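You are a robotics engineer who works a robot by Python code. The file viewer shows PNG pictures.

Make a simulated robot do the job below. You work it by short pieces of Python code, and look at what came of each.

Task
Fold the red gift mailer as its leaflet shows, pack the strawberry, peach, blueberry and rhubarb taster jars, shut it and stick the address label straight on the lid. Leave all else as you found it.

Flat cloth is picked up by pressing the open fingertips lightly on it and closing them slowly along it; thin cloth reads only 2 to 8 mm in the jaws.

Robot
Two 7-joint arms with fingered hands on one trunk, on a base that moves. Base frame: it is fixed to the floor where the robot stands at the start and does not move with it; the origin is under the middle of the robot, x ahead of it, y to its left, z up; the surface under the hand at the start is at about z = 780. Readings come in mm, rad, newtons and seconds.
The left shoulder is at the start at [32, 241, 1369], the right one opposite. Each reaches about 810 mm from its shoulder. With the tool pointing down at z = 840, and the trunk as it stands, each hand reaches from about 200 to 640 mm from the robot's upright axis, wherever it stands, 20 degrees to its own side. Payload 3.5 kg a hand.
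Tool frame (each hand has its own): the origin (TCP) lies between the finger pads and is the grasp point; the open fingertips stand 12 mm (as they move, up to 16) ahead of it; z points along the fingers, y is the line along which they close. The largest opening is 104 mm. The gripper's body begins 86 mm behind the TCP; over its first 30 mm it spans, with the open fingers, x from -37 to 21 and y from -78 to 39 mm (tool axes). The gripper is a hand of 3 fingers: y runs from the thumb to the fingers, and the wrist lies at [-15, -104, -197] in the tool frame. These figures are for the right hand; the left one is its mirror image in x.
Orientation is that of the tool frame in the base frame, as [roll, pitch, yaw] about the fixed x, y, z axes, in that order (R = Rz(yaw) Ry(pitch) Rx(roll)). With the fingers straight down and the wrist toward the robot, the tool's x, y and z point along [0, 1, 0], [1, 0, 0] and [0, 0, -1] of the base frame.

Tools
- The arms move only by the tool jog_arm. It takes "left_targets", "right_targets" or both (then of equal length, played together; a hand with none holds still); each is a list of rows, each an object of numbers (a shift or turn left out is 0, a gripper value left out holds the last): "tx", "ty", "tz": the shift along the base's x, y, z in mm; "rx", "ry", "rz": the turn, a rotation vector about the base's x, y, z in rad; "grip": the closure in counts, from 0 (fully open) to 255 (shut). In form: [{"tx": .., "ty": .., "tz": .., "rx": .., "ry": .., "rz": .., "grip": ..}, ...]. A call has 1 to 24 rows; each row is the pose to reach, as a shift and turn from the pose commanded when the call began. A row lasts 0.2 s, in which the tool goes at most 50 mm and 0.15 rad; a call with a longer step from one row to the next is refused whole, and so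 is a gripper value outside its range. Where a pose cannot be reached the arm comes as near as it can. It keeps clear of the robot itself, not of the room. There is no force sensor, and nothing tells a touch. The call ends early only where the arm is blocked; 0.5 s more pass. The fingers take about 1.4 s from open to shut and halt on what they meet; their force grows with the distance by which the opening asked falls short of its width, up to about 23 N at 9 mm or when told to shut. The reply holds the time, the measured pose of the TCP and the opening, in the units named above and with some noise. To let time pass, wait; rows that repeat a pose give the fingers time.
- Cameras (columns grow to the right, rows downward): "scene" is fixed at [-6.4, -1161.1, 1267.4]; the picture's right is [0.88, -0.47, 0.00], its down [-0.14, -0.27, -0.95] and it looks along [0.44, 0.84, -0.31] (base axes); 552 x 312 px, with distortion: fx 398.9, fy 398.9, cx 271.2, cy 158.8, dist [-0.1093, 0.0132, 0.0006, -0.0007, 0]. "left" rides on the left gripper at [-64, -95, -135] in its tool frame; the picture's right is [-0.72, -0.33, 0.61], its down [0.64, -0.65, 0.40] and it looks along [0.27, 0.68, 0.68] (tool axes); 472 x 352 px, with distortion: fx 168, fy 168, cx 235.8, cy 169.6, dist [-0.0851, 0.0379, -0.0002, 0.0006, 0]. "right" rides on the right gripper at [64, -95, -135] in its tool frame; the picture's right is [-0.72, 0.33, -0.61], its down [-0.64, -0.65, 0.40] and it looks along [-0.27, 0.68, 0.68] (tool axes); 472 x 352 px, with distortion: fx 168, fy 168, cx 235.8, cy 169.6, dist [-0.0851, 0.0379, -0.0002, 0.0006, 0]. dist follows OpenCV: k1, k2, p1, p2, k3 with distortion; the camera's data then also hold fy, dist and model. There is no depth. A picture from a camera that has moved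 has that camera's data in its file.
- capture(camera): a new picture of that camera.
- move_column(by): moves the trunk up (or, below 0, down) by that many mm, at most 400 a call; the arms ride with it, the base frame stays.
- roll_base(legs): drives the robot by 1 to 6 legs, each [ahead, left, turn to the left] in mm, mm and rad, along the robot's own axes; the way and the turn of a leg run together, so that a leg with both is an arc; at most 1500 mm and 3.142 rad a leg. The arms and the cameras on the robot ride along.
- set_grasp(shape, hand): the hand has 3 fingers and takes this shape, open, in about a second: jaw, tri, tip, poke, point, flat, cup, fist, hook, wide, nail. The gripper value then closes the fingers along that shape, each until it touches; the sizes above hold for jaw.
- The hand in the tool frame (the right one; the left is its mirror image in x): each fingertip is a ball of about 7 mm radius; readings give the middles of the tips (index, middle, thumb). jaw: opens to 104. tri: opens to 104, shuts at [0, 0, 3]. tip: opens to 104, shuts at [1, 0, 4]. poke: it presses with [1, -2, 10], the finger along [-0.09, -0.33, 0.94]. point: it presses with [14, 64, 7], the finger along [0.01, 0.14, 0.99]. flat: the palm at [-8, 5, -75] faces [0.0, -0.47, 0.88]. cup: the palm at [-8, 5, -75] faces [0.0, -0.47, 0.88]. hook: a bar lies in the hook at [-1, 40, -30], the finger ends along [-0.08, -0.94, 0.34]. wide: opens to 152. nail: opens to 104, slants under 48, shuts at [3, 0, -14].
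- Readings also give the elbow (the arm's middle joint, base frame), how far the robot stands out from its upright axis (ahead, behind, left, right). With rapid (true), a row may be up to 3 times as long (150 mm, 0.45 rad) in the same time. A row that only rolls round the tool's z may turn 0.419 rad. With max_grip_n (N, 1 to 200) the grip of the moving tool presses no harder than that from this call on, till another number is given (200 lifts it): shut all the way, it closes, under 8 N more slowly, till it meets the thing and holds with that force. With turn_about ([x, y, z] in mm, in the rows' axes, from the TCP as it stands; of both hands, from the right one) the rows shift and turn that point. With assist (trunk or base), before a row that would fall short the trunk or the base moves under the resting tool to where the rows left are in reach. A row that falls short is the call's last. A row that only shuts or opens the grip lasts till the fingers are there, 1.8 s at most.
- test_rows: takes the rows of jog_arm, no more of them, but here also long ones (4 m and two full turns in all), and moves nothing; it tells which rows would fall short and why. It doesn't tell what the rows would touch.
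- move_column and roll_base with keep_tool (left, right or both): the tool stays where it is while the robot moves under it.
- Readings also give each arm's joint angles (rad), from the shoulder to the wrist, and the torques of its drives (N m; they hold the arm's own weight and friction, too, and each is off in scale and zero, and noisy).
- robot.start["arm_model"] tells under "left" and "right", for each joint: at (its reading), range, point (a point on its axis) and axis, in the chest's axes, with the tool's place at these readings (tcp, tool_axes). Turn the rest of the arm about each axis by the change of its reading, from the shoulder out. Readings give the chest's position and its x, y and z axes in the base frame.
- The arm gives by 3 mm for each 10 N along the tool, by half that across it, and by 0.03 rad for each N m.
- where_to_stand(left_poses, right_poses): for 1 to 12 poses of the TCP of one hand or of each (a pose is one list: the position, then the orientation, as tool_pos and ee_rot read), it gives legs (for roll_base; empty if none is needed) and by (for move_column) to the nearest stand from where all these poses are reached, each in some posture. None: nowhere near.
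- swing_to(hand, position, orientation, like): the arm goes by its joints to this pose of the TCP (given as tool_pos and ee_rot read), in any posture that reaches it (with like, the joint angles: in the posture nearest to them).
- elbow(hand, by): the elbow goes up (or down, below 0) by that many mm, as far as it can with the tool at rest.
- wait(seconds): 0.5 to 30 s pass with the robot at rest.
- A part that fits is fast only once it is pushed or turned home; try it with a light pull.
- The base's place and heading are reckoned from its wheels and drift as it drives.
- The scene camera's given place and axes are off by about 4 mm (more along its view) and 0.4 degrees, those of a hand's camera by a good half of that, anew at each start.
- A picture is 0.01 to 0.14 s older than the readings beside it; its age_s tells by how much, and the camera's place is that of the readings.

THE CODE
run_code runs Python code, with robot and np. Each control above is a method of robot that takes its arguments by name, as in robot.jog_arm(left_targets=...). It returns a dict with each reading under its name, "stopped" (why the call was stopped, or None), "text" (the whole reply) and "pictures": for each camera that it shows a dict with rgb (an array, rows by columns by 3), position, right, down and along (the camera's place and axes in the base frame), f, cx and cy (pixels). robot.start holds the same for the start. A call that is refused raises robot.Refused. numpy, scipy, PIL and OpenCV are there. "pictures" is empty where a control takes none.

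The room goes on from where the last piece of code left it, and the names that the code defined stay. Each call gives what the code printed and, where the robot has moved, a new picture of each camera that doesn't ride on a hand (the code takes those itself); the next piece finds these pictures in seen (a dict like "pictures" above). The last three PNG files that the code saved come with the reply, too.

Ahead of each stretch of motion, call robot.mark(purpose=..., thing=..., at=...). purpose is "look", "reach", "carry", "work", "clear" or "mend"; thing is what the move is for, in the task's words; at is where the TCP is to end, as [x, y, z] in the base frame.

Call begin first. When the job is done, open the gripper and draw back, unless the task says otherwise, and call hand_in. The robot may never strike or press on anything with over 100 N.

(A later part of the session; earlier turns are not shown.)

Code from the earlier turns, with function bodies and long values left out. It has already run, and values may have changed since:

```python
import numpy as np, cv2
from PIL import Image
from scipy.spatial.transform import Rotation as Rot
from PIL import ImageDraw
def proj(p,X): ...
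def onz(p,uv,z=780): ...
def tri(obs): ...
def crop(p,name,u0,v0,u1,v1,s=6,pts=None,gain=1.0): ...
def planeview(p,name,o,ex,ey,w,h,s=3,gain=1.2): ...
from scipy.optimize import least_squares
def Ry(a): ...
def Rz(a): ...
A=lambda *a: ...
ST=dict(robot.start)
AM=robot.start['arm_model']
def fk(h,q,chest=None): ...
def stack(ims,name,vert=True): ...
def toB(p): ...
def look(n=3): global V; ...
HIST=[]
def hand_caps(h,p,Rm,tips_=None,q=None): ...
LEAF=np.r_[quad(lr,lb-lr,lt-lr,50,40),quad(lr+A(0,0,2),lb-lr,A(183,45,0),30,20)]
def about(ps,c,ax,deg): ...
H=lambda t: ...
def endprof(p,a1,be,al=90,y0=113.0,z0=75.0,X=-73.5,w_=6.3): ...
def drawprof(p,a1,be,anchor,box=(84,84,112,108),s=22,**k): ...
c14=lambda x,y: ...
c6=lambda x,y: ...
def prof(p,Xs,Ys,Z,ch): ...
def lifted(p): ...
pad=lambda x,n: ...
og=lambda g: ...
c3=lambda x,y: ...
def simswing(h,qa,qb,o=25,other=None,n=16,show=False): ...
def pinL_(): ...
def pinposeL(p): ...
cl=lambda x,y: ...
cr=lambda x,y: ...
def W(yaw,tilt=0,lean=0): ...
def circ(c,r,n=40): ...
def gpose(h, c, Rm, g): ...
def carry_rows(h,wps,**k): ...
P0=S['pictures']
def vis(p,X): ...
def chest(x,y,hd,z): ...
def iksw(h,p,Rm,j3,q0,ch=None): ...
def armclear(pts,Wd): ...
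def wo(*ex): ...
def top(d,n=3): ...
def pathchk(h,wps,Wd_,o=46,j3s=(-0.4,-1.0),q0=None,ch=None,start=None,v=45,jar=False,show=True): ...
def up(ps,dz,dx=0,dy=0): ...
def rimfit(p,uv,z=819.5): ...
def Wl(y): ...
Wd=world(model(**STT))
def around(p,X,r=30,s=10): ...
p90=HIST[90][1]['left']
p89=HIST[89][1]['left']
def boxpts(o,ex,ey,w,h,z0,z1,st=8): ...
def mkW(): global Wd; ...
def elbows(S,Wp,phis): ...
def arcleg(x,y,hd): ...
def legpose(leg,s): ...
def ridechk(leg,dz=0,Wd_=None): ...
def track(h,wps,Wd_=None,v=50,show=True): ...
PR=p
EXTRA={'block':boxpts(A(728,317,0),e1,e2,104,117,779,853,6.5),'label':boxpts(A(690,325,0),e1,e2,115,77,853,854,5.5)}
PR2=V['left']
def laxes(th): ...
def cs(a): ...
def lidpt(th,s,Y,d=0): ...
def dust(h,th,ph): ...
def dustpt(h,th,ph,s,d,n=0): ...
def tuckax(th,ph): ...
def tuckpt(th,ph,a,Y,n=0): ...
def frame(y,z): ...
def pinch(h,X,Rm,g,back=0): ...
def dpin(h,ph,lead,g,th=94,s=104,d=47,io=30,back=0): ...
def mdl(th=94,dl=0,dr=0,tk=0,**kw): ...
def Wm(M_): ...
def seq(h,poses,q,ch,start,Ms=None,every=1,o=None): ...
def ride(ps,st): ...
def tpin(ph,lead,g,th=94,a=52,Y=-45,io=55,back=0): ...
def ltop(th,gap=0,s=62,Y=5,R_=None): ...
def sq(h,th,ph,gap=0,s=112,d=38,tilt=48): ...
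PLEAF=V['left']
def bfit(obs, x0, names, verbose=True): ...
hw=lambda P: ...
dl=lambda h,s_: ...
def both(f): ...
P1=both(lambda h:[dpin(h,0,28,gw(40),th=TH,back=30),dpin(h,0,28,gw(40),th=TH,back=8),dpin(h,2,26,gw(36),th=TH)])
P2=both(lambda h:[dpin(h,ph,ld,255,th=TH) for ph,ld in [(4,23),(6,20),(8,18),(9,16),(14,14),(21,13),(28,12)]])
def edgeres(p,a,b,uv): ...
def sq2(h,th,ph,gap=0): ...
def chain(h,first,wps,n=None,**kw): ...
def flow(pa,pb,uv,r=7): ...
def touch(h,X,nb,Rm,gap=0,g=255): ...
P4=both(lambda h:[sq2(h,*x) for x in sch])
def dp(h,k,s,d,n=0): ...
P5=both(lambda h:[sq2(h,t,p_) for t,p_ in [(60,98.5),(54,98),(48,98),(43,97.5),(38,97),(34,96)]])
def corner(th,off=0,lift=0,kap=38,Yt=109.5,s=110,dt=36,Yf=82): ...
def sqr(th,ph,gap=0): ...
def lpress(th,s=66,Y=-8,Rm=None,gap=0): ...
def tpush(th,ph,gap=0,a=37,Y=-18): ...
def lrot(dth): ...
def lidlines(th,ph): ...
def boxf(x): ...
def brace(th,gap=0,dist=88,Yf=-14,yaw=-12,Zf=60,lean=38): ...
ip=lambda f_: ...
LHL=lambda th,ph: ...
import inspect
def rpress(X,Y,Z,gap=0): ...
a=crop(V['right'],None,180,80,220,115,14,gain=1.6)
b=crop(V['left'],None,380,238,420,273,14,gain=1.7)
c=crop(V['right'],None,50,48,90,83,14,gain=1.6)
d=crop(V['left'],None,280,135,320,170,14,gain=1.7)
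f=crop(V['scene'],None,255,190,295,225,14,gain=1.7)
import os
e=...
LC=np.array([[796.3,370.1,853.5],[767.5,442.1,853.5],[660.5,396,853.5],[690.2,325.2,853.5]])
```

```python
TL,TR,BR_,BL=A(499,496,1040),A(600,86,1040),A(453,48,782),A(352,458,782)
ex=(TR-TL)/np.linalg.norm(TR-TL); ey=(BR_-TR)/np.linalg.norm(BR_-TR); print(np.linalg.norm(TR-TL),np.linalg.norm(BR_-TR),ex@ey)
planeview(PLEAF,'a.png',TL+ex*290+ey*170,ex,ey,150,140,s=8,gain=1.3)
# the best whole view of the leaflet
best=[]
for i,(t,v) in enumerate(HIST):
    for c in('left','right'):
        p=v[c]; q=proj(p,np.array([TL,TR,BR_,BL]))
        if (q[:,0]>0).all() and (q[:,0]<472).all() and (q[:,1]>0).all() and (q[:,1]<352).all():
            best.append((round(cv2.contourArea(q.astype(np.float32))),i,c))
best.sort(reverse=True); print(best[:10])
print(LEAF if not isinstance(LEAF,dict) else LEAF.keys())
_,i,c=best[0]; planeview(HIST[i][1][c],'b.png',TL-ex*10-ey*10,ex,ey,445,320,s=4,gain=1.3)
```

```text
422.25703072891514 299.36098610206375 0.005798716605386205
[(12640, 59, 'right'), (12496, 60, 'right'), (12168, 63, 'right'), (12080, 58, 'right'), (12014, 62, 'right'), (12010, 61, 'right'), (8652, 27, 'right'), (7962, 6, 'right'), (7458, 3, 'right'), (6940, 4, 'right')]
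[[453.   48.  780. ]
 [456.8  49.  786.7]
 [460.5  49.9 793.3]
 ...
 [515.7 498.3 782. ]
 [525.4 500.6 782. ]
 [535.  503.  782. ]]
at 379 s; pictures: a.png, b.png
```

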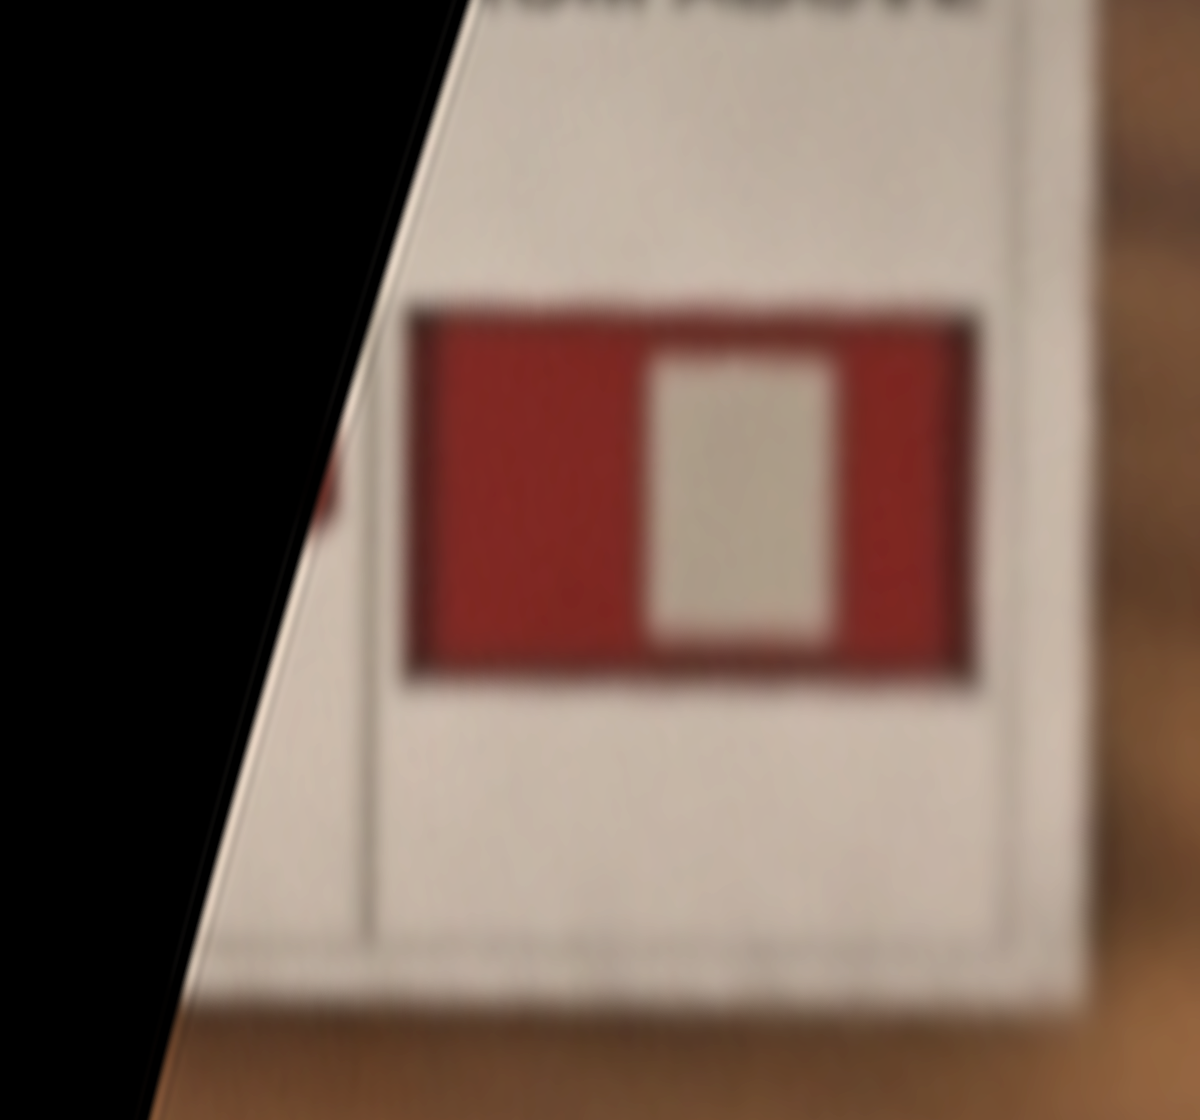

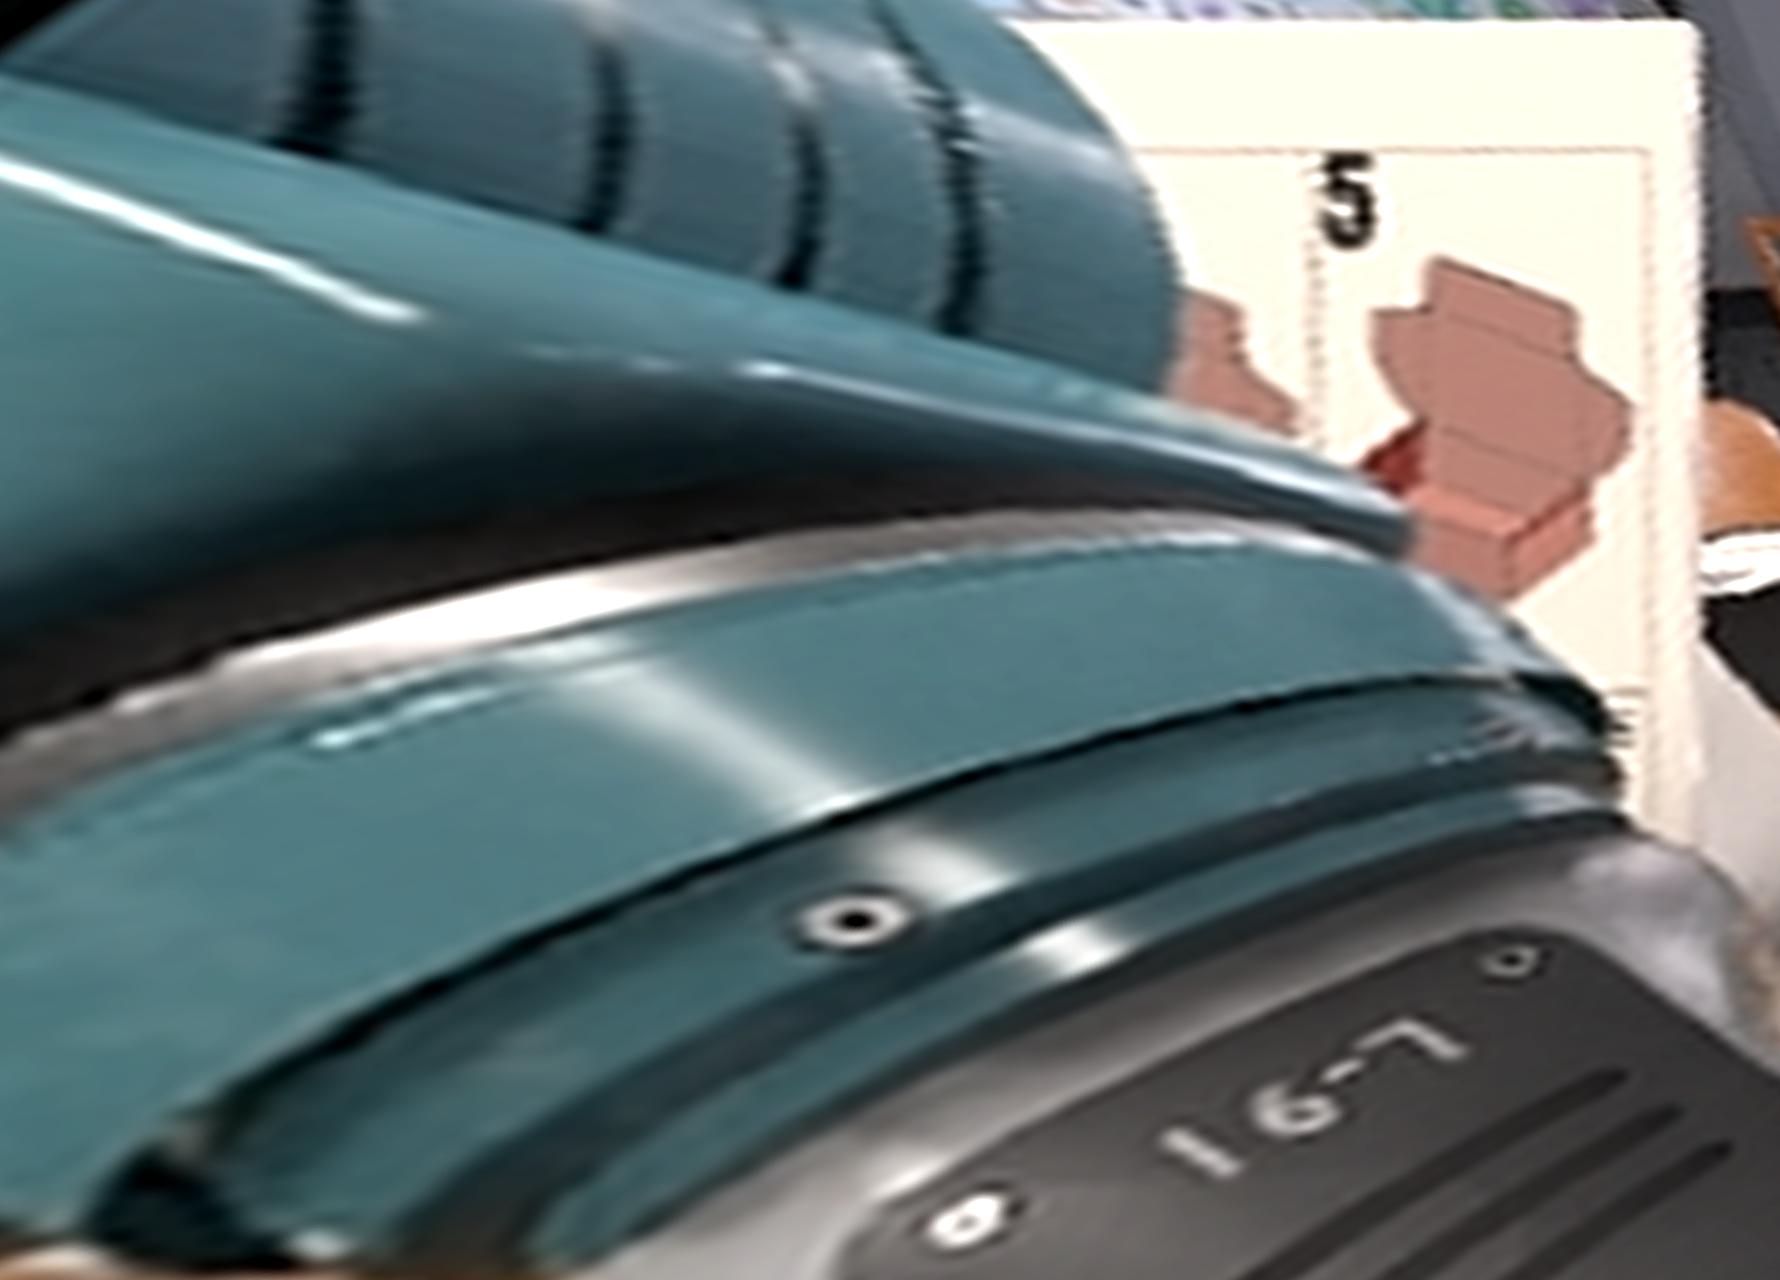

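```python
tgt=A(600,650,850)
res=[]
for i,(t,v) in enumerate(HIST):
    for c in('left','right','scene'):
        p=v[c]; q=proj(p,tgt[None])[0]; h,w=p['rgb'].shape[:2]
        if 10<q[0]<w-10 and 10<q[1]<h-10: res.append((i,c,round(t),q.round().tolist(),p['position'].round().tolist(),round(np.linalg.norm(p['position']-tgt))))
for r in res:
    if r[1]!='scene': print(r)
for n in ['P0','P1','P2','P3','P4','P5','PP','PS','PB','PD','PIT','V1']:
    x=globals()[n]; print(n,type(x), (list(x.keys())[:4] if isinstance(x,dict) else ''), x['position'].round() if isinstance(x,dict) and 'position' in x else '')
```

```text
(0, 'right', 12, [172.0, 73.0], [100.0, -372.0, 873.0], 1138)
(1, 'right', 13, [170.0, 61.0], [136.0, -395.0, 834.0], 1143)
(2, 'right', 15, [165.0, 63.0], [147.0, -397.0, 863.0], 1141)
(3, 'right', 17, [152.0, 60.0], [214.0, -382.0, 897.0], 1103)
(4, 'right', 20, [159.0, 65.0], [180.0, -370.0, 884.0], 1104)
(5, 'right', 23, [160.0, 41.0], [248.0, -344.0, 913.0], 1057)
(6, 'right', 24, [152.0, 66.0], [283.0, -355.0, 894.0], 1055)
(7, 'right', 26, [159.0, 73.0], [234.0, -369.0, 901.0], 1084)
(8, 'right', 27, [165.0, 92.0], [305.0, -394.0, 879.0], 1086)
(9, 'right', 29, [164.0, 101.0], [263.0, -455.0, 929.0], 1158)
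(18, 'right', 56, [131.0, 317.0], [570.0, -554.0, 1073.0], 1225)
(19, 'right', 61, [131.0, 317.0], [570.0, -554.0, 1073.0], 1224)
(20, 'right', 65, [99.0, 268.0], [643.0, -473.0, 980.0], 1131)
(21, 'right', 67, [99.0, 268.0], [643.0, -473.0, 980.0], 1131)
(22, 'right', 72, [99.0, 268.0], [642.0, -473.0, 980.0], 1131)
(23, 'right', 74, [154.0, 182.0], [538.0, -512.0, 980.0], 1170)
(24, 'right', 76, [134.0, 167.0], [452.0, -501.0, 1015.0], 1172)
(25, 'right', 77, [158.0, 187.0], [548.0, -512.0, 971.0], 1169)
(26, 'right', 86, [100.0, 187.0], [361.0, -477.0, 1014.0], 1164)
(27, 'right', 91, [79.0, 211.0], [296.0, -461.0, 1007.0], 1162)
(28, 'right', 95, [70.0, 256.0], [251.0, -444.0, 982.0], 1156)
(29, 'right', 98, [133.0, 184.0], [444.0, -514.0, 1013.0], 1185)
(30, 'right', 102, [61.0, 265.0], [483.0, -468.0, 981.0], 1132)
(31, 'right', 104, [74.0, 249.0], [418.0, -473.0, 977.0], 1145)
(34, 'right', 118, [209.0, 100.0], [295.0, -410.0, 923.0], 1105)
(35, 'right', 120, [178.0, 73.0], [287.0, -444.0, 935.0], 1141)
(58, 'right', 181, [286.0, 62.0], [364.0, -237.0, 1014.0], 932)
(59, 'right', 183, [286.0, 61.0], [363.0, -232.0, 999.0], 926)
(60, 'right', 184, [286.0, 62.0], [364.0, -232.0, 998.0], 925)
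(61, 'right', 188, [285.0, 62.0], [364.0, -236.0, 1018.0], 932)
(62, 'right', 189, [285.0, 62.0], [364.0, -236.0, 1018.0], 932)
(63, 'right', 201, [285.0, 61.0], [364.0, -234.0, 1016.0], 930)
(64, 'right', 205, [286.0, 92.0], [164.0, -637.0, 837.0], 1359)
(65, 'right', 206, [285.0, 98.0], [116.0, -638.0, 838.0], 1376)
(66, 'right', 207, [285.0, 98.0], [116.0, -638.0, 838.0], 1376)
(67, 'right', 210, [286.0, 100.0], [271.0, -655.0, 828.0], 1346)
(68, 'right', 213, [286.0, 100.0], [271.0, -655.0, 828.0], 1346)
(69, 'right', 213, [286.0, 100.0], [271.0, -655.0, 828.0], 1346)
(70, 'right', 222, [283.0, 108.0], [170.0, -655.0, 837.0], 1374)
(71, 'right', 225, [283.0, 108.0], [169.0, -655.0, 837.0], 1374)
(72, 'right', 230, [283.0, 108.0], [169.0, -655.0, 837.0], 1374)
(73, 'right', 233, [283.0, 95.0], [260.0, -654.0, 818.0], 1348)
(74, 'right', 236, [258.0, 141.0], [339.0, -526.0, 966.0], 1211)
(75, 'right', 238, [327.0, 102.0], [359.0, -472.0, 958.0], 1153)
(76, 'right', 240, [334.0, 97.0], [360.0, -471.0, 956.0], 1151)
(77, 'right', 240, [336.0, 96.0], [360.0, -473.0, 957.0], 1153)
(78, 'right', 243, [335.0, 96.0], [360.0, -473.0, 957.0], 1154)
(79, 'right', 246, [335.0, 95.0], [360.0, -475.0, 962.0], 1156)
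(80, 'right', 248, [336.0, 95.0], [360.0, -476.0, 954.0], 1155)
(81, 'right', 250, [335.0, 96.0], [360.0, -474.0, 959.0], 1155)
(82, 'right', 251, [325.0, 101.0], [367.0, -477.0, 1019.0], 1163)
(85, 'right', 264, [252.0, 33.0], [342.0, -358.0, 998.0], 1051)
(86, 'right', 264, [252.0, 33.0], [342.0, -358.0, 998.0], 1051)
(87, 'right', 265, [268.0, 20.0], [341.0, -359.0, 911.0], 1043)
(88, 'right', 267, [250.0, 36.0], [340.0, -356.0, 1011.0], 1052)
(89, 'left', 270, [157.0, 198.0], [689.0, -53.0, 978.0], 720)
(89, 'right', 270, [264.0, 75.0], [299.0, -582.0, 1046.0], 1284)
(90, 'left', 274, [137.0, 196.0], [697.0, -37.0, 910.0], 697)
(90, 'right', 274, [265.0, 75.0], [299.0, -582.0, 1046.0], 1284)
(91, 'right', 279, [265.0, 75.0], [299.0, -582.0, 1046.0], 1283)
(92, 'right', 282, [265.0, 75.0], [299.0, -582.0, 1046.0], 1284)
(93, 'right', 286, [265.0, 75.0], [299.0, -582.0, 1046.0], 1283)
(94, 'right', 289, [265.0, 75.0], [299.0, -582.0, 1046.0], 1284)
(95, 'right', 290, [265.0, 75.0], [300.0, -582.0, 1046.0], 1284)
(96, 'right', 294, [265.0, 75.0], [299.0, -582.0, 1046.0], 1283)
(97, 'right', 297, [265.0, 75.0], [299.0, -582.0, 1046.0], 1284)
(103, 'right', 327, [269.0, 99.0], [301.0, -601.0, 1107.0], 1312)
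(104, 'right', 330, [281.0, 266.0], [593.0, -576.0, 1098.0], 1250)
(105, 'right', 331, [290.0, 263.0], [595.0, -547.0, 1043.0], 1212)
(106, 'right', 333, [291.0, 230.0], [545.0, -552.0, 1048.0], 1219)
(107, 'right', 335, [282.0, 97.0], [382.0, -462.0, 1056.0], 1152)
(108, 'right', 340, [165.0, 296.0], [636.0, -473.0, 1138.0], 1160)
(109, 'right', 343, [167.0, 279.0], [560.0, -440.0, 1131.0], 1127)
(110, 'right', 346, [209.0, 251.0], [435.0, -455.0, 1059.0], 1137)
(111, 'right', 349, [20.0, 335.0], [601.0, -477.0, 1124.0], 1160)
P0 <class 'dict'> ['scene', 'right', 'left'] 
P1 <class 'dict'> ['left', 'right'] 
P2 <class 'dict'> ['left', 'right'] 
P3 <class 'list'>  
P4 <class 'dict'> ['left', 'right'] 
P5 <class 'dict'> ['left', 'right'] 
PP <class 'numpy.ndarray'>  
PS <class 'list'>  
PB <class 'dict'> ['position', 'right', 'down', 'along'] [618. -94. 985.]
PD <class 'dict'> ['scene', 'left', 'right'] 
PIT <class 'int'>  
V1 <class 'dict'> ['scene', 'left', 'right']
at 379 s; pictures: none, as the robot has not moved
```

```python
def vview(p,at,fov=50,n=640,gain=1.2,pts=None,nv=None):
    nv=nv or n*3//4
    z=(at-p['position']); z/=np.linalg.norm(z); x=np.cross(z,[0,0,1]); x/=np.linalg.norm(x); y=np.cross(z,x)
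    f=n/2/np.tan(np.radians(fov/2)); U,Vv=np.meshgrid(np.arange(n)-n/2,np.arange(nv)-nv/2)
    X=p['position']+(z*f+U[...,None]*x+Vv[...,None]*y)
    uv=proj(p,X).astype(np.float32); im=cv2.remap(p['rgb'],uv[...,0],uv[...,1],cv2.INTER_LANCZOS4)
    I=Image.fromarray(np.clip(im*float(gain),0,255).astype(np.uint8)); D=ImageDraw.Draw(I)
    if pts is not None:
        for P_ in pts:
            d=P_-p['position']; u=n/2+f*(d@x)/(d@z); v=nv/2+f*(d@y)/(d@z); D.ellipse([u-2,v-2,u+2,v+2],outline=(0,255,0))
    VV['last']=lambda u,v:proj(p,(p['position']+z*f+(u-n/2)*x+(v-nv/2)*y)[None])[0]
    return I
VV={}
sel=[(18,'right'),(20,'right'),(104,'right'),(105,'right'),(108,'right'),(109,'right')]
ims=[];VF={}
for i,c in sel:
    ims.append(vview(HIST[i][1][c],A(600,550,900),45,pts=np.r_[LC,[TL,TR,BR_,BL]])); VF[i]=VV['last']
stack(ims[:3],'a.png',False); stack(ims[3:],'b.png',False); stack([Image.open('a.png'),Image.open('b.png')],'c.png'); os.remove('a.png'); os.remove('b.png')
ims=[vview(P_[c],A(600,550,900),fov,n=800,pts=np.r_[LC,[TL,TR,BR_,BL]]) for P_,c,fov in[(P0,'left',100),(P1,'left',100),(P2,'left',100),(P0,'scene',30)]]
stack(ims[:2],'a.png',False); stack(ims[2:],'b.png',False); stack([Image.open('a.png'),Image.open('b.png')],'d.png'); os.remove('a.png'); os.remove('b.png')
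for P_ in (P0,P1,P2,P4,P5): print(P_['left']['position'].round())
```

```text
Traceback (most recent call last):
  File "code271", line 20, in <module>
    ims=[vview(P_[c],A(600,550,900),fov,n=800,pts=np.r_[LC,[TL,TR,BR_,BL]]) for P_,c,fov in[(P0,'left',100),(P1,'left',100),(P2,'left',100),(P0,'scene',30)]]
         ~~~~~^^^^^^^^^^^^^^^^^^^^^^^^^^^^^^^^^^^^^^^^^^^^^^^^^^^^^^^^^^^^^
  File "code271", line 4, in vview
    z=(at-p['position']); z/=np.linalg.norm(z); x=np.cross(z,[0,0,1]); x/=np.linalg.norm(x); y=np.cross(z,x)
          ~^^^^^^^^^^^^
TypeError: list indices must be integers or slices, not str
at 379 s; pictures: c.png
```

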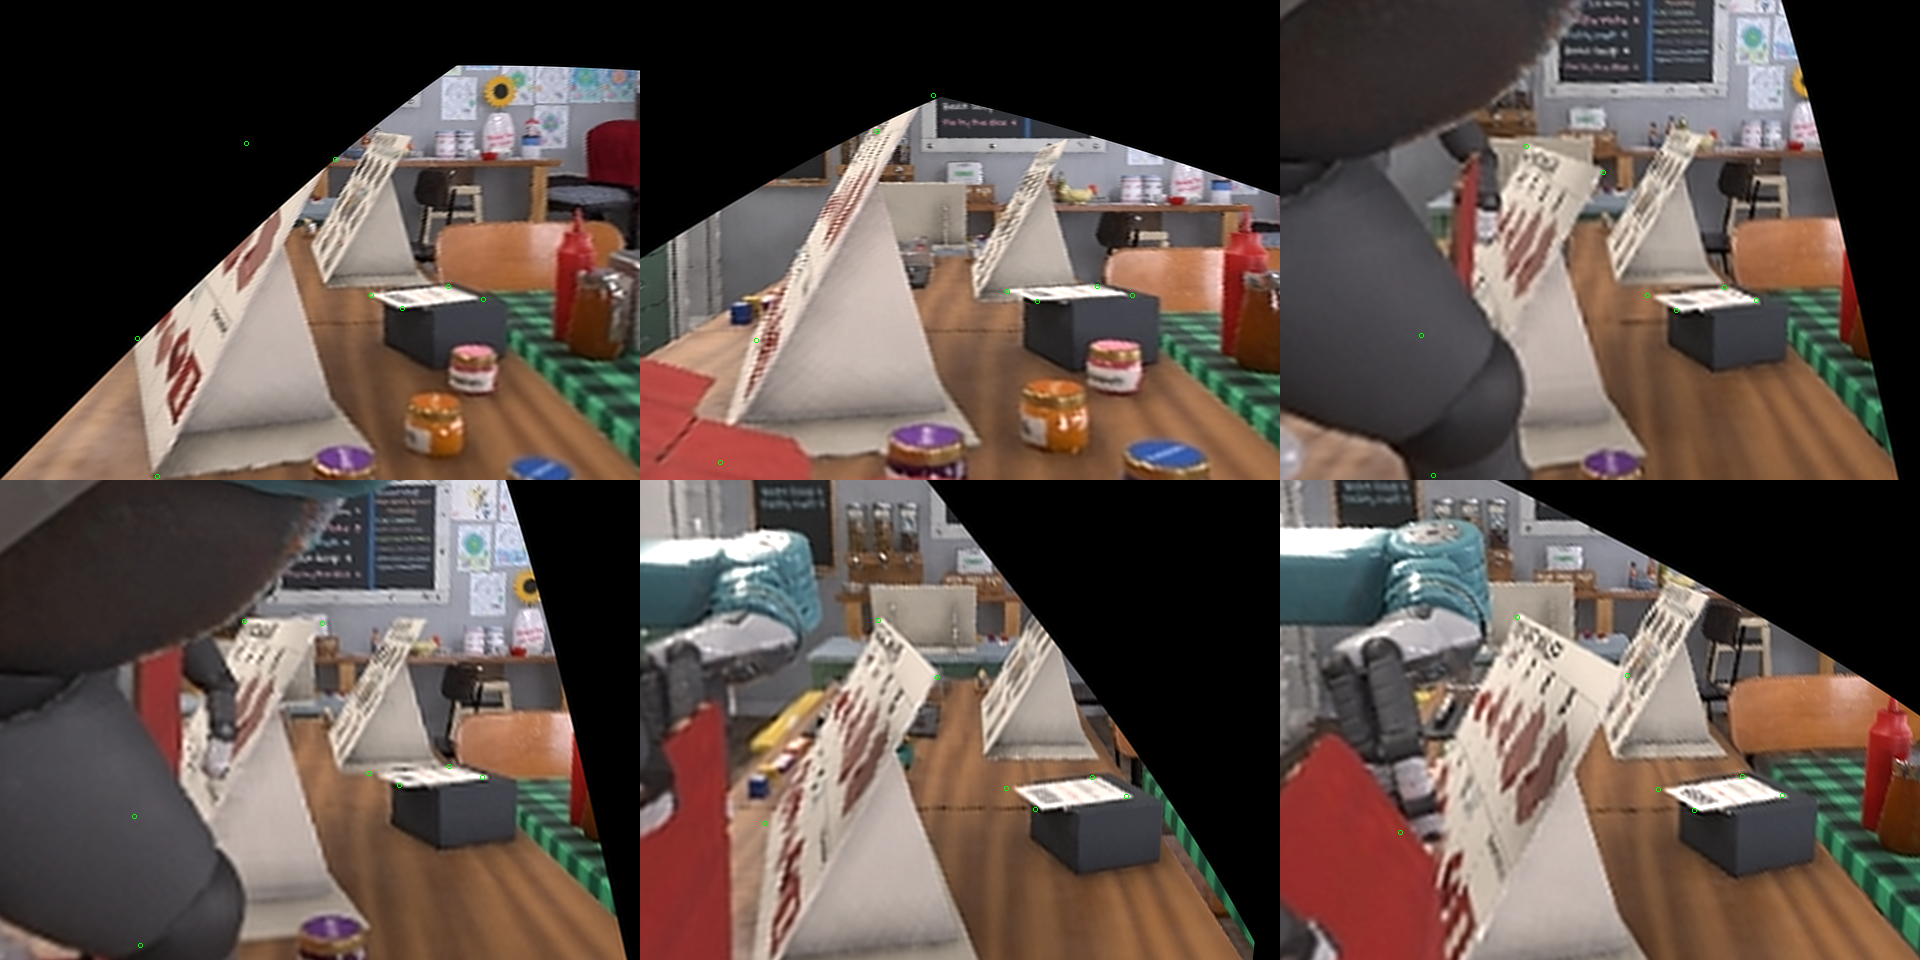

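```python
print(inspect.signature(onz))
def vp(p,at,fov,n,u,v):
    nv=n*3//4
    z=(at-p['position']); z/=np.linalg.norm(z); x=np.cross(z,[0,0,1]); x/=np.linalg.norm(x); y=np.cross(z,x)
    f=n/2/np.tan(np.radians(fov/2)); return proj(p,(p['position']+z*f+(u-n/2)*x+(v-nv/2)*y)[None])[0]
at_=A(600,550,900)
for i,uvs in[(108,[(344,278),(458,278),(120,316),(272,290),(440,394),(521,383),(391,362)]),(109,[(330,278),(450,278),(456,394),(534,385),(400,360)]),(18,[(328,288),(432,286),(434,368),(385,345)]),(20,[(335,300),(100,323),(110,323)])]:
    p=HIST[i][1]['right']
    print(i,[onz(p,vp(p,at_,45,640,*uv),779).round().tolist() for uv in uvs])
g=lambda x:x[0] if isinstance(x,list) else x
ims=[vview(g(P_[c]),A(600,550,900),fov,n=800,pts=np.r_[LC,[TL,TR,BR_,BL]]) for P_,c,fov in[(P0,'left',100),(P1,'left',100),(P2,'left',100),(P0,'scene',30)]]
stack(ims[:2],'a.png',False); stack(ims[2:],'b.png',False); stack([Image.open('a.png'),Image.open('b.png')],'d.png'); os.remove('a.png'); os.remove('b.png')
for P_ in (P0,P1,P2,P4,P5): print(g(P_['left'])['position'].round())
```

```text
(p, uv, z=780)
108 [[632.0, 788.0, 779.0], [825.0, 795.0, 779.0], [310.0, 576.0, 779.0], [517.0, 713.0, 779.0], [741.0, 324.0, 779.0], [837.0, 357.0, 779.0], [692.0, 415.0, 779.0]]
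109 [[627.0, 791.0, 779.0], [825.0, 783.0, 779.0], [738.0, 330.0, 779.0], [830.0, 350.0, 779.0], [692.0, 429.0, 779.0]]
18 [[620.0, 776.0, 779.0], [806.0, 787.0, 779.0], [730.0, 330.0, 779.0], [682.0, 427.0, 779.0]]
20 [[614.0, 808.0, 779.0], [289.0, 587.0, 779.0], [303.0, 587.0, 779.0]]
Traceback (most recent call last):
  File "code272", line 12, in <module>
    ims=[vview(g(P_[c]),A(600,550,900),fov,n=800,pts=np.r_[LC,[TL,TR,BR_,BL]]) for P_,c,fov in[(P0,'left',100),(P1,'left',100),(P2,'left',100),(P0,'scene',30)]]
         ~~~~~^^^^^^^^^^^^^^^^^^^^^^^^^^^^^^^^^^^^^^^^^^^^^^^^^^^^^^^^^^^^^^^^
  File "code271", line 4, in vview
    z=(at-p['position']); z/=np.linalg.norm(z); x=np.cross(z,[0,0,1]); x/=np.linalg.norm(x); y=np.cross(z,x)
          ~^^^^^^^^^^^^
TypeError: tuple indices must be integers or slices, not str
at 379 s; pictures: none, as the robot has not moved
```

```python
def findpics(x,out):
    if isinstance(x,dict):
        if 'rgb' in x and 'position' in x: out.append(x)
        else:
            for y in x.values(): findpics(y,out)
    elif isinstance(x,(list,tuple)):
        for y in x[:200]:
            if isinstance(y,(dict,list,tuple)): findpics(y,out)
    return out
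ALL={}
for k,x in list(globals().items()):
    if k in('HIST','ALL') or k.startswith('_'): continue
    for p in findpics(x,[]): ALL.setdefault(tuple((p['position']/3).round()),(k,p))
for p in findpics(robot.start,[]): ALL.setdefault(tuple((p['position']/3).round()),('start',p))
cand=[]
for key,(k,p) in ALL.items():
    if p['position'][1]>-100: print(k,p['position'].round(),p['along'].round(2),proj(p,A(550,600,800)[None])[0].round()); cand.append(p)
for i,(t,v) in enumerate(HIST):
    p=v['left']
    if p['position'][1]>50: print(i,round(t),p['position'].round(),p['along'].round(2),proj(p,A(550,600,800)[None])[0].round())
```

```text
P [ 260.  141. 1210.] [ 0.7  0.3 -0.7] [189. 244.]
P [ 348.  -98. 1193.] [ 0.7 -0.3 -0.7] [-10000. -10000.]
obs [314.  10. 865.] [ 0.3 -0.9  0.2] [-10000. -10000.]
Va [ 282.   28. 1184.] [ 0.6 -0.6 -0.6] [-10000. -10000.]
V1 [333. -53. 972.] [ 0.5 -0.5 -0.7] [-10000. -10000.]
Vo [309. -20. 940.] [ 0.3 -0.9 -0.3] [-10000. -10000.]
Vp [323. -49. 953.] [ 0.3 -0.7 -0.7] [-10000. -10000.]
Vb [ 504.   92. 1097.] [-0.3 -0.9 -0.4] [-10000. -10000.]
PR [ 654.  201. 1086.] [ 0.7  0.  -0.8] [-10000. -10000.]
PB [618. -94. 985.] [ 0.8  0.2 -0.6] [-10000. -10000.]
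p90 [697. -37. 910.] [ 0.1  0.8 -0.5] [149. 216.]
p89 [689. -53. 978.] [ 0.1  0.8 -0.5] [169. 216.]
PR2 [667. 219. 945.] [ 0.7  0.1 -0.8] [-10000. -10000.]
PD [ 337.  -69. 1053.] [ 0.6 -0.6 -0.5] [-10000. -10000.]
Vm [284. -67. 986.] [ 0.8 -0.6 -0.1] [-10000. -10000.]
41 148 [154. 120. 835.] [ 0.7 -0.7 -0.2] [-10000. -10000.]
42 151 [196. 120. 829.] [ 0.7 -0.7 -0.2] [-10000. -10000.]
99 308 [ 654.  201. 1086.] [ 0.7  0.  -0.8] [-10000. -10000.]
100 309 [667. 219. 945.] [ 0.7  0.1 -0.8] [-10000. -10000.]
104 330 [ 504.   92. 1097.] [-0.3 -0.9 -0.4] [-10000. -10000.]
105 331 [ 528.   65. 1041.] [-0.3 -0.9 -0.4] [-10000. -10000.]
106 333 [ 474.   57. 1046.] [-0.1 -0.9 -0.4] [-10000. -10000.]
108 340 [ 405.   82. 1039.] [ 0.3 -0.9 -0.1] [-10000. -10000.]
109 343 [ 404.   82. 1039.] [ 0.3 -0.9 -0.1] [-10000. -10000.]
110 346 [ 404.   82. 1039.] [ 0.3 -0.9 -0.1] [-10000. -10000.]
111 349 [415.  61. 981.] [ 0.4 -0.9  0.1] [-10000. -10000.]
at 379 s; pictures: none, as the robot has not moved
```

```python
pS=cand[0]
crop(pS,'a.png',0,0,472,352,4,pts=np.r_[LC,[TL,TR,BR_,BL]],gain=1.1)
stack([vview(p,A(620,400,880),60,n=950,pts=np.r_[LC,[TL,TR,BR_,BL]]) for p in (p89,p90)],'b.png',False)
```

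```text
at 379 s; pictures: a.png, b.png
```

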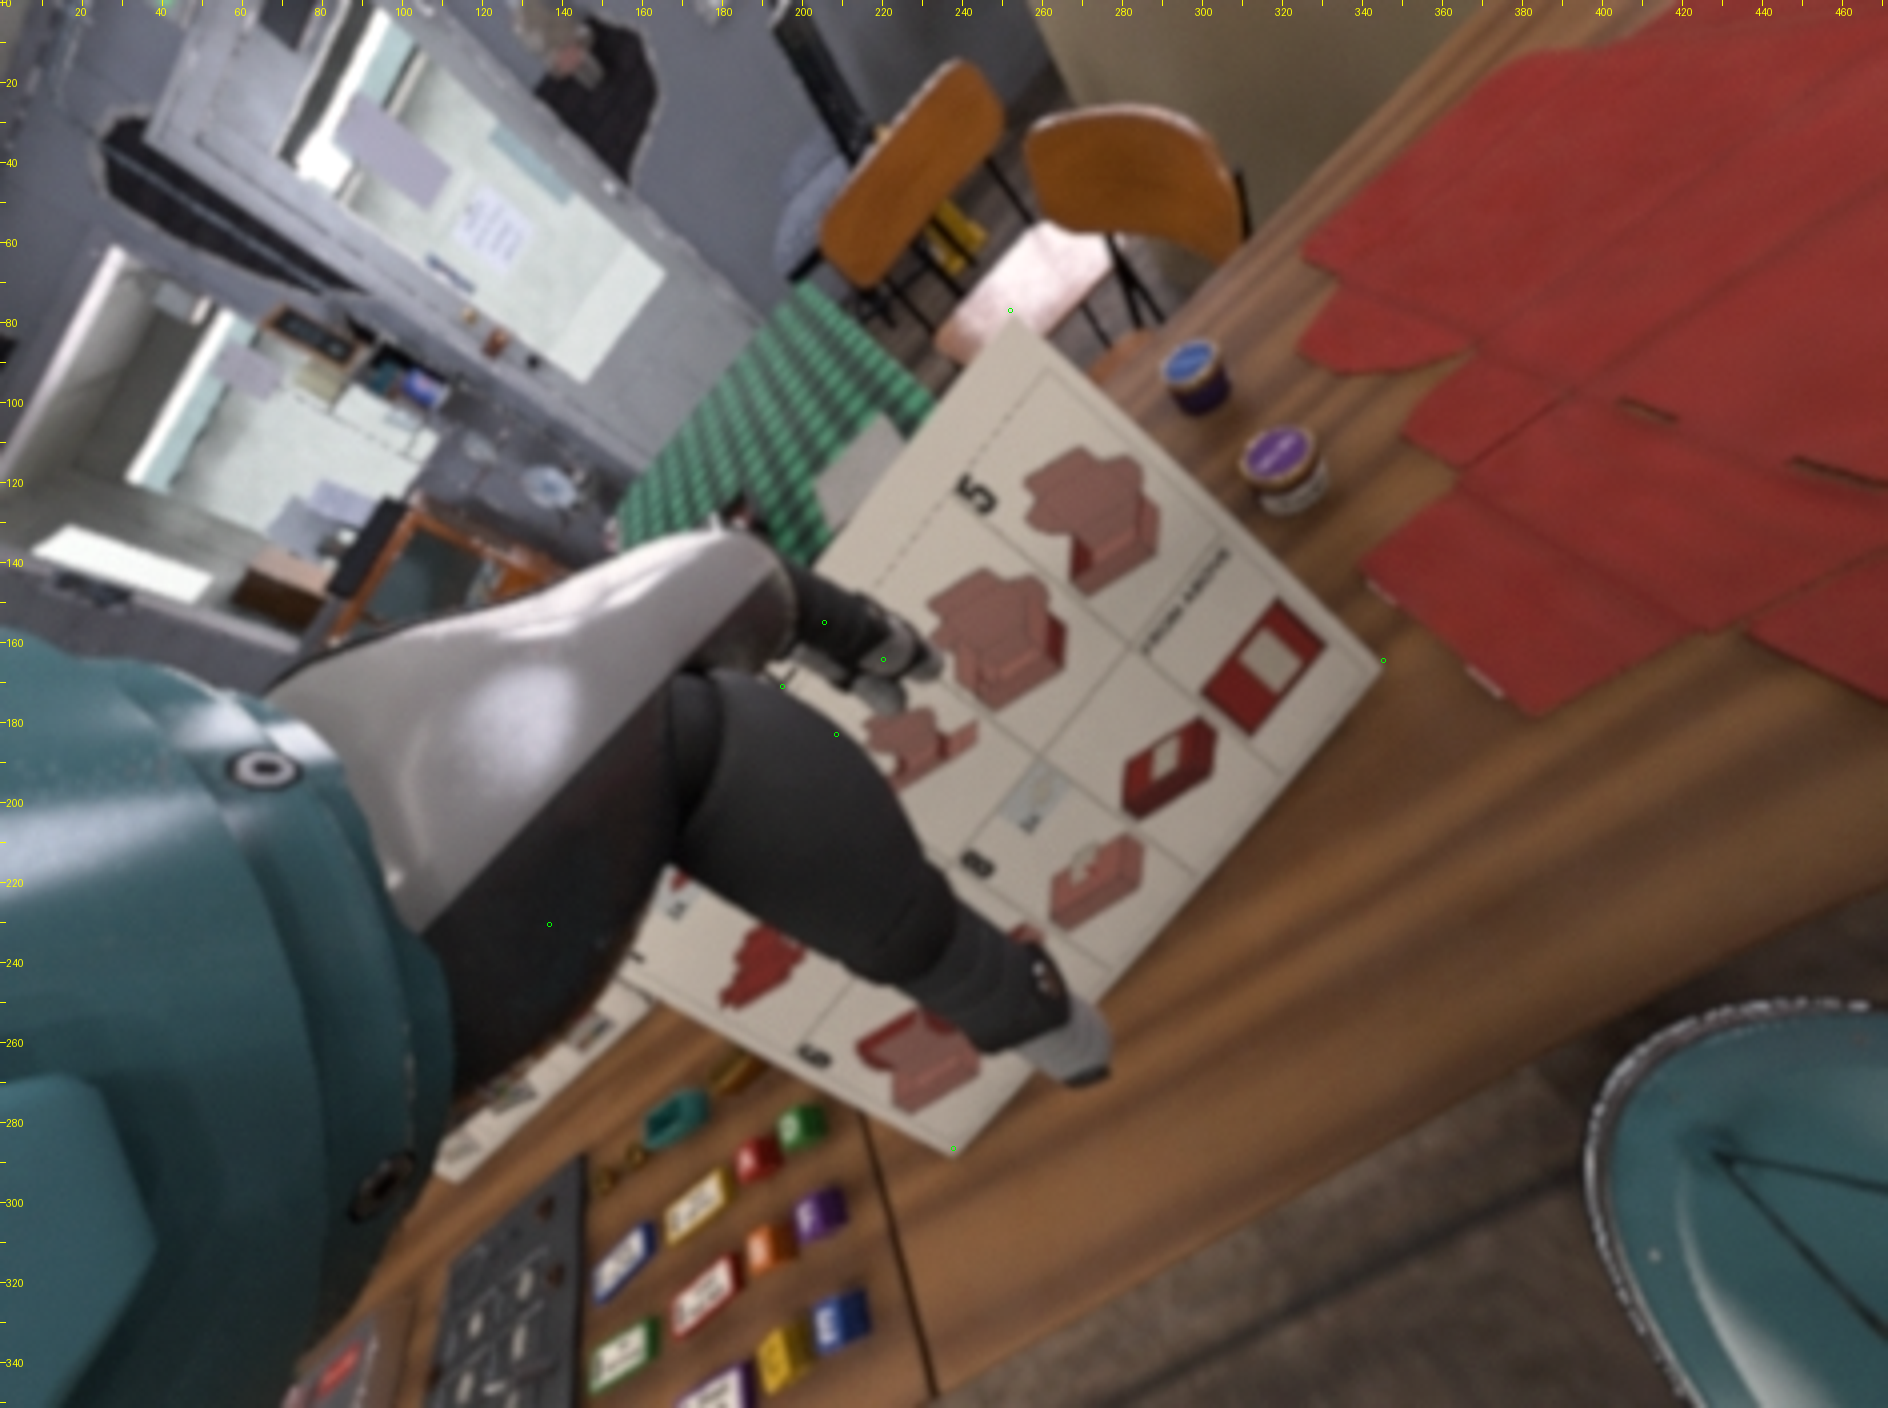

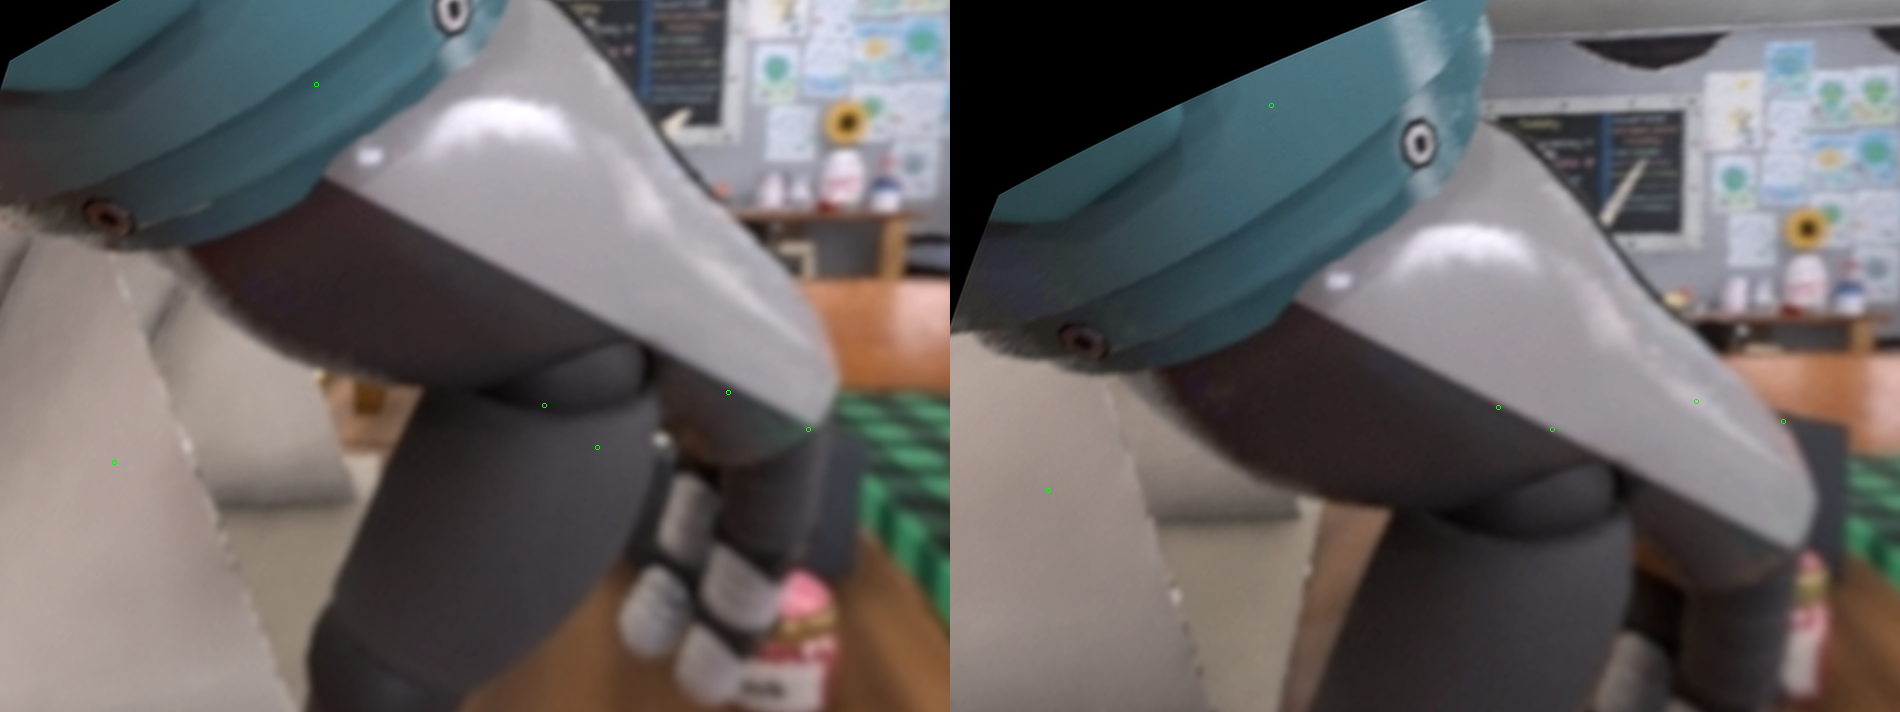

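```python
for i,uvs in[(18,[(332,400),(375,447)]),(20,[(300,385),(340,442)]),(105,[(330,412),(368,445)]),(109,[(352,452)])]:
    p=HIST[i][1]['right']
    print(i,[onz(p,vp(p,at_,45,640,*uv),782).round().tolist() for uv in uvs])
print('PR gusset',onz(PR,(417,252),782).round(),'plate',onz(PR,(420,186),781).round(),onz(PR,(382,350),781).round())
print('far gusset',onz(p89,vp(p89,A(620,400,880),60,950,352,497),782).round(),onz(p90,vp(p90,A(620,400,880),60,950,347,515),782).round())
print(Wd.keys(),{k:len(v) for k,v in EXTRA.items()})
print(AM['right']['range'], [np.round(np.linalg.norm(np.subtract(AM['right']['point'][a],AM['right']['point'][b]))) for a,b in[(1,3),(3,5),(5,6)]])
print(np.round(AM['right']['point']))
print(ST['chest position'],ST['robot x, y, heading'],[ (k,v) for k,v in ST.items() if 'stands' in k or 'trunk' in k])
```

```text
18 [[604.0, 220.0, 782.0], [637.0, 101.0, 782.0]]
20 [[593.0, 260.0, 782.0], [634.0, 99.0, 782.0]]
105 [[608.0, 171.0, 782.0], [639.0, 90.0, 782.0]]
109 [[615.0, 202.0, 782.0]]
PR gusset [608. 173. 782.] plate [638.  95. 781.] [589. 290. 781.]
far gusset [538. 420. 782.] [538. 426. 782.]
dict_keys(['base', 'F', 'Bk', 'lid', 'tuck', 'FL', 'BL', 'DL', 'SL', 'PL', 'IL', 'FR', 'BR', 'DR', 'SR', 'PR', 'IR', 'straw', 'mint', 'blue', 'peach', 'rhub', 'grape', 'leaflet', 'block', 'label']) {'block': 1412, 'label': 330}
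[[-1.15192, 2.96706], [-0.40143, 2.56563], [-2.56563, 2.56563], [0.03491, 2.51327], [-2.86234, 2.86234], [-2.00713, 2.00713], [-3.00197, 3.00197]] [np.float64(303.0), np.float64(280.0), np.float64(55.0)]
[[  20. -174.    0.]
 [  20. -240.    0.]
 [  51. -269.  -80.]
 [ 149. -324. -261.]
 [ 222. -278. -223.]
 [ 328. -177. -104.]
 [ 363. -177. -147.]]
[70.4, -304.1, 1299.8] [47.2, -306.2, 0.122] [('trunk travel left (down, up)', [-394.0, 360.0]), ('stands out', [535.0, 240.0, 419.0, 426.0])]
at 379 s; pictures: none, as the robot has not moved
```

```python
from scipy.spatial import cKDTree
from scipy.optimize import minimize
q=np.array(ST['right_joint angles']); p_,R_,pts=fk('right',q); print([(R_.T@(x-p_)).round().tolist() for x in pts[3:]])
def quad(a,b,c,d,st=6):
    n=max(2,int(max(np.linalg.norm(b-a),np.linalg.norm(c-d))/st)); m=max(2,int(max(np.linalg.norm(d-a),np.linalg.norm(c-b))/st))
    u,v=np.meshgrid(np.linspace(0,1,n),np.linspace(0,1,m)); u=u.reshape(-1,1); v=v.reshape(-1,1)
    return (a*(1-u)+b*u)*(1-v)+(d*(1-u)+c*u)*v
nL=Rz(13.8)@A(1,0,0)
LF2=[quad(TL,TR,BR_,BL),quad(BR_,A(638,95,782),A(536,505,782),BL)]
for g0 in (A(610,172,782),A(550,424,782)):
    f0=g0-nL*178; ap=f0+nL*105+A(0,0,180); LF2.append(quad(f0,g0,ap,ap))
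LF2=np.vstack(LF2); KL=cKDTree(LF2)
ST2=quad(A(620,775,780),A(620,1190,780),A(775,1190,1045),A(775,775,1045),12)
LHD=23.; LNE=(LC[2]+LC[3])/2
def labgrip(ne,hd,beta,psi,depth=12,side=0):
    # ne: middle of the near edge, hd: heading of the label, beta: slope of the held end, psi: turn of the fingers in its plane
    Rl=Rz(hd)@Ry(beta); n=Rl[:,2]; z=Rl@Rz(psi)@A(1,0,0); y=-n
    Rm=np.c_[np.cross(y,z),y,z]
    P_=ne+Rz(hd)@A(depth,side,0)
    return (P_-Rm@A(-1.2,0,3.3),Rm)
def capd(K,a,b,r_): return K.query(a+(b-a)*np.linspace(0,1,10)[:,None])[0].min()-r_
def armd(h,pts,ps,o=25,K=None):
    K=K or KL
    d={n:capd(K,a,b,r_) for n,a,b,r_ in hand_caps(h,ps[0],ps[1],o) if n in('ring','cam')}
    d['wr']=capd(K,pts[5],pts[6],44); d['fore']=capd(K,pts[5],pts[3],50); d['up']=capd(K,pts[3],pts[1],60)
    return d
def search(h,ps,x0,q0,cap_=70):
    lo,hi=np.array(AM[h]['range']).T
    def f(x):
        ch=chest(*x[7:]*[100,100,57,100]); a,b,pts=fk(h,x[:7],ch); d=armd(h,pts,ps)
        return np.r_[a-ps[0],300*Rot.from_matrix(b@ps[1].T).as_rotvec(),[0.15*max(0,cap_-v) for v in d.values()],0.7*(x[:7]-q0),0.5*(x[7:]-x0)]
    l=np.r_[lo+.15,-1,-3.5,-1.6,12.0]; u=np.r_[hi-.15,0.95,3.0,1.6,14.5]; l[3]=0.55
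    s=least_squares(f,np.clip(np.r_[q0,x0],l+1e-3,u-1e-3),bounds=(l,u),max_nfev=60,diff_step=1e-3)
    x=s.x; ch=chest(*x[7:]*[100,100,57,100]); a,b,pts=fk(h,x[:7],ch)
    return x,np.linalg.norm(s.fun[:6]),armd(h,pts,ps),pts
qn=np.array(ST['right_joint angles'])
for beta,psi in [(40,0),(30,20),(25,30),(20,35),(20,45),(15,40),(15,50),(10,50),(10,60),(0,65)]:
    ps=labgrip(LNE,LHD,beta,psi)
    x,e,d,pts=search('right',ps,np.array([0.8,0.5,0.9,13.3]),np.array([1.0,0.5,-0.9,1.2,-2.0,0.6,0.0]))
    print(beta,psi,round(e,1),x[:7].round(2).tolist(),(x[7:]*[100,100,57,100]).round().tolist(),{k:round(v) for k,v in d.items()},pts[3].round(),pts[5].round())
```

```text
[[6.0, 94.0, -393.0], [6.0, 42.0, -315.0], [-15.0, -104.0, -197.0], [-15.0, -71.0, -153.0]]
40 0 2.6 [1.03, 0.74, -1.66, 1.15, -2.06, 0.89, 1.31] [90.0, 123.0, 60.0, 1361.0] {'ring': 38, 'cam': 66, 'wr': 26, 'fore': 20, 'up': 127} [ 574.  120. 1226.] [ 604.  345. 1063.]
30 20 3.5 [1.09, 0.79, -1.87, 1.22, -2.25, 0.48, 1.36] [95.0, 77.0, 61.0, 1358.0] {'ring': 35, 'cam': 63, 'wr': 6, 'fore': -1, 'up': 135} [ 587.   68. 1234.] [ 606.  270. 1042.]
25 30 3.4 [1.08, 0.7, -1.81, 1.13, -2.2, 0.35, 1.08] [94.0, 59.0, 55.0, 1342.0] {'ring': 42, 'cam': 73, 'wr': 9, 'fore': -9, 'up': 119} [ 576.   29. 1208.] [ 615.  238. 1026.]
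20 35 0.5 [0.84, 0.63, -1.07, 1.08, -2.14, 0.59, 0.36] [51.0, 48.0, 50.0, 1291.0] {'ring': 46, 'cam': 77, 'wr': 8, 'fore': -39, 'up': 97} [ 509.  -20. 1111.] [ 611.  220. 1010.]
20 45 2.1 [0.59, 1.41, -2.05, 1.5, -1.35, -0.64, 0.26] [95.0, 156.0, 86.0, 1353.0] {'ring': 65, 'cam': 100, 'wr': 34, 'fore': 17, 'up': 188} [ 632.  180. 1282.] [ 642.  202. 1003.]
15 40 1.0 [0.79, 0.55, -1.08, 1.05, -2.17, 0.48, 0.23] [76.0, 54.0, 47.0, 1305.0] {'ring': 52, 'cam': 83, 'wr': 13, 'fore': -43, 'up': 101} [ 512.  -29. 1110.] [613. 206. 997.]
15 50 1.5 [0.41, 1.5, -2.33, 1.59, -1.42, -1.2, 0.27] [95.0, 255.0, 90.0, 1293.0] {'ring': 72, 'cam': 107, 'wr': 41, 'fore': 23, 'up': 158} [ 635.  303. 1247.] [646. 190. 990.]
10 50 0.8 [0.7, 0.6, -0.94, 1.01, -1.87, 0.4, -0.25] [79.0, 22.0, 53.0, 1302.0] {'ring': 68, 'cam': 102, 'wr': 34, 'fore': -39, 'up': 101} [ 522.  -42. 1099.] [632. 186. 980.]
10 60 0.8 [-0.23, 1.67, -1.75, 1.67, -1.58, -1.36, 0.21] [95.0, 238.0, 91.0, 1216.0] {'ring': 84, 'cam': 128, 'wr': 63, 'fore': 38, 'up': 117} [ 637.  313. 1218.] [667. 176. 976.]
0 65 0.9 [0.52, 1.02, -0.68, 1.41, -1.85, 0.38, -0.24] [95.0, -90.0, 72.0, 1200.0] {'ring': 76, 'cam': 123, 'wr': 69, 'fore': 16, 'up': 120} [ 608.  -94. 1046.] [666. 165. 958.]
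at 379 s; pictures: none, as the robot has not moved
```

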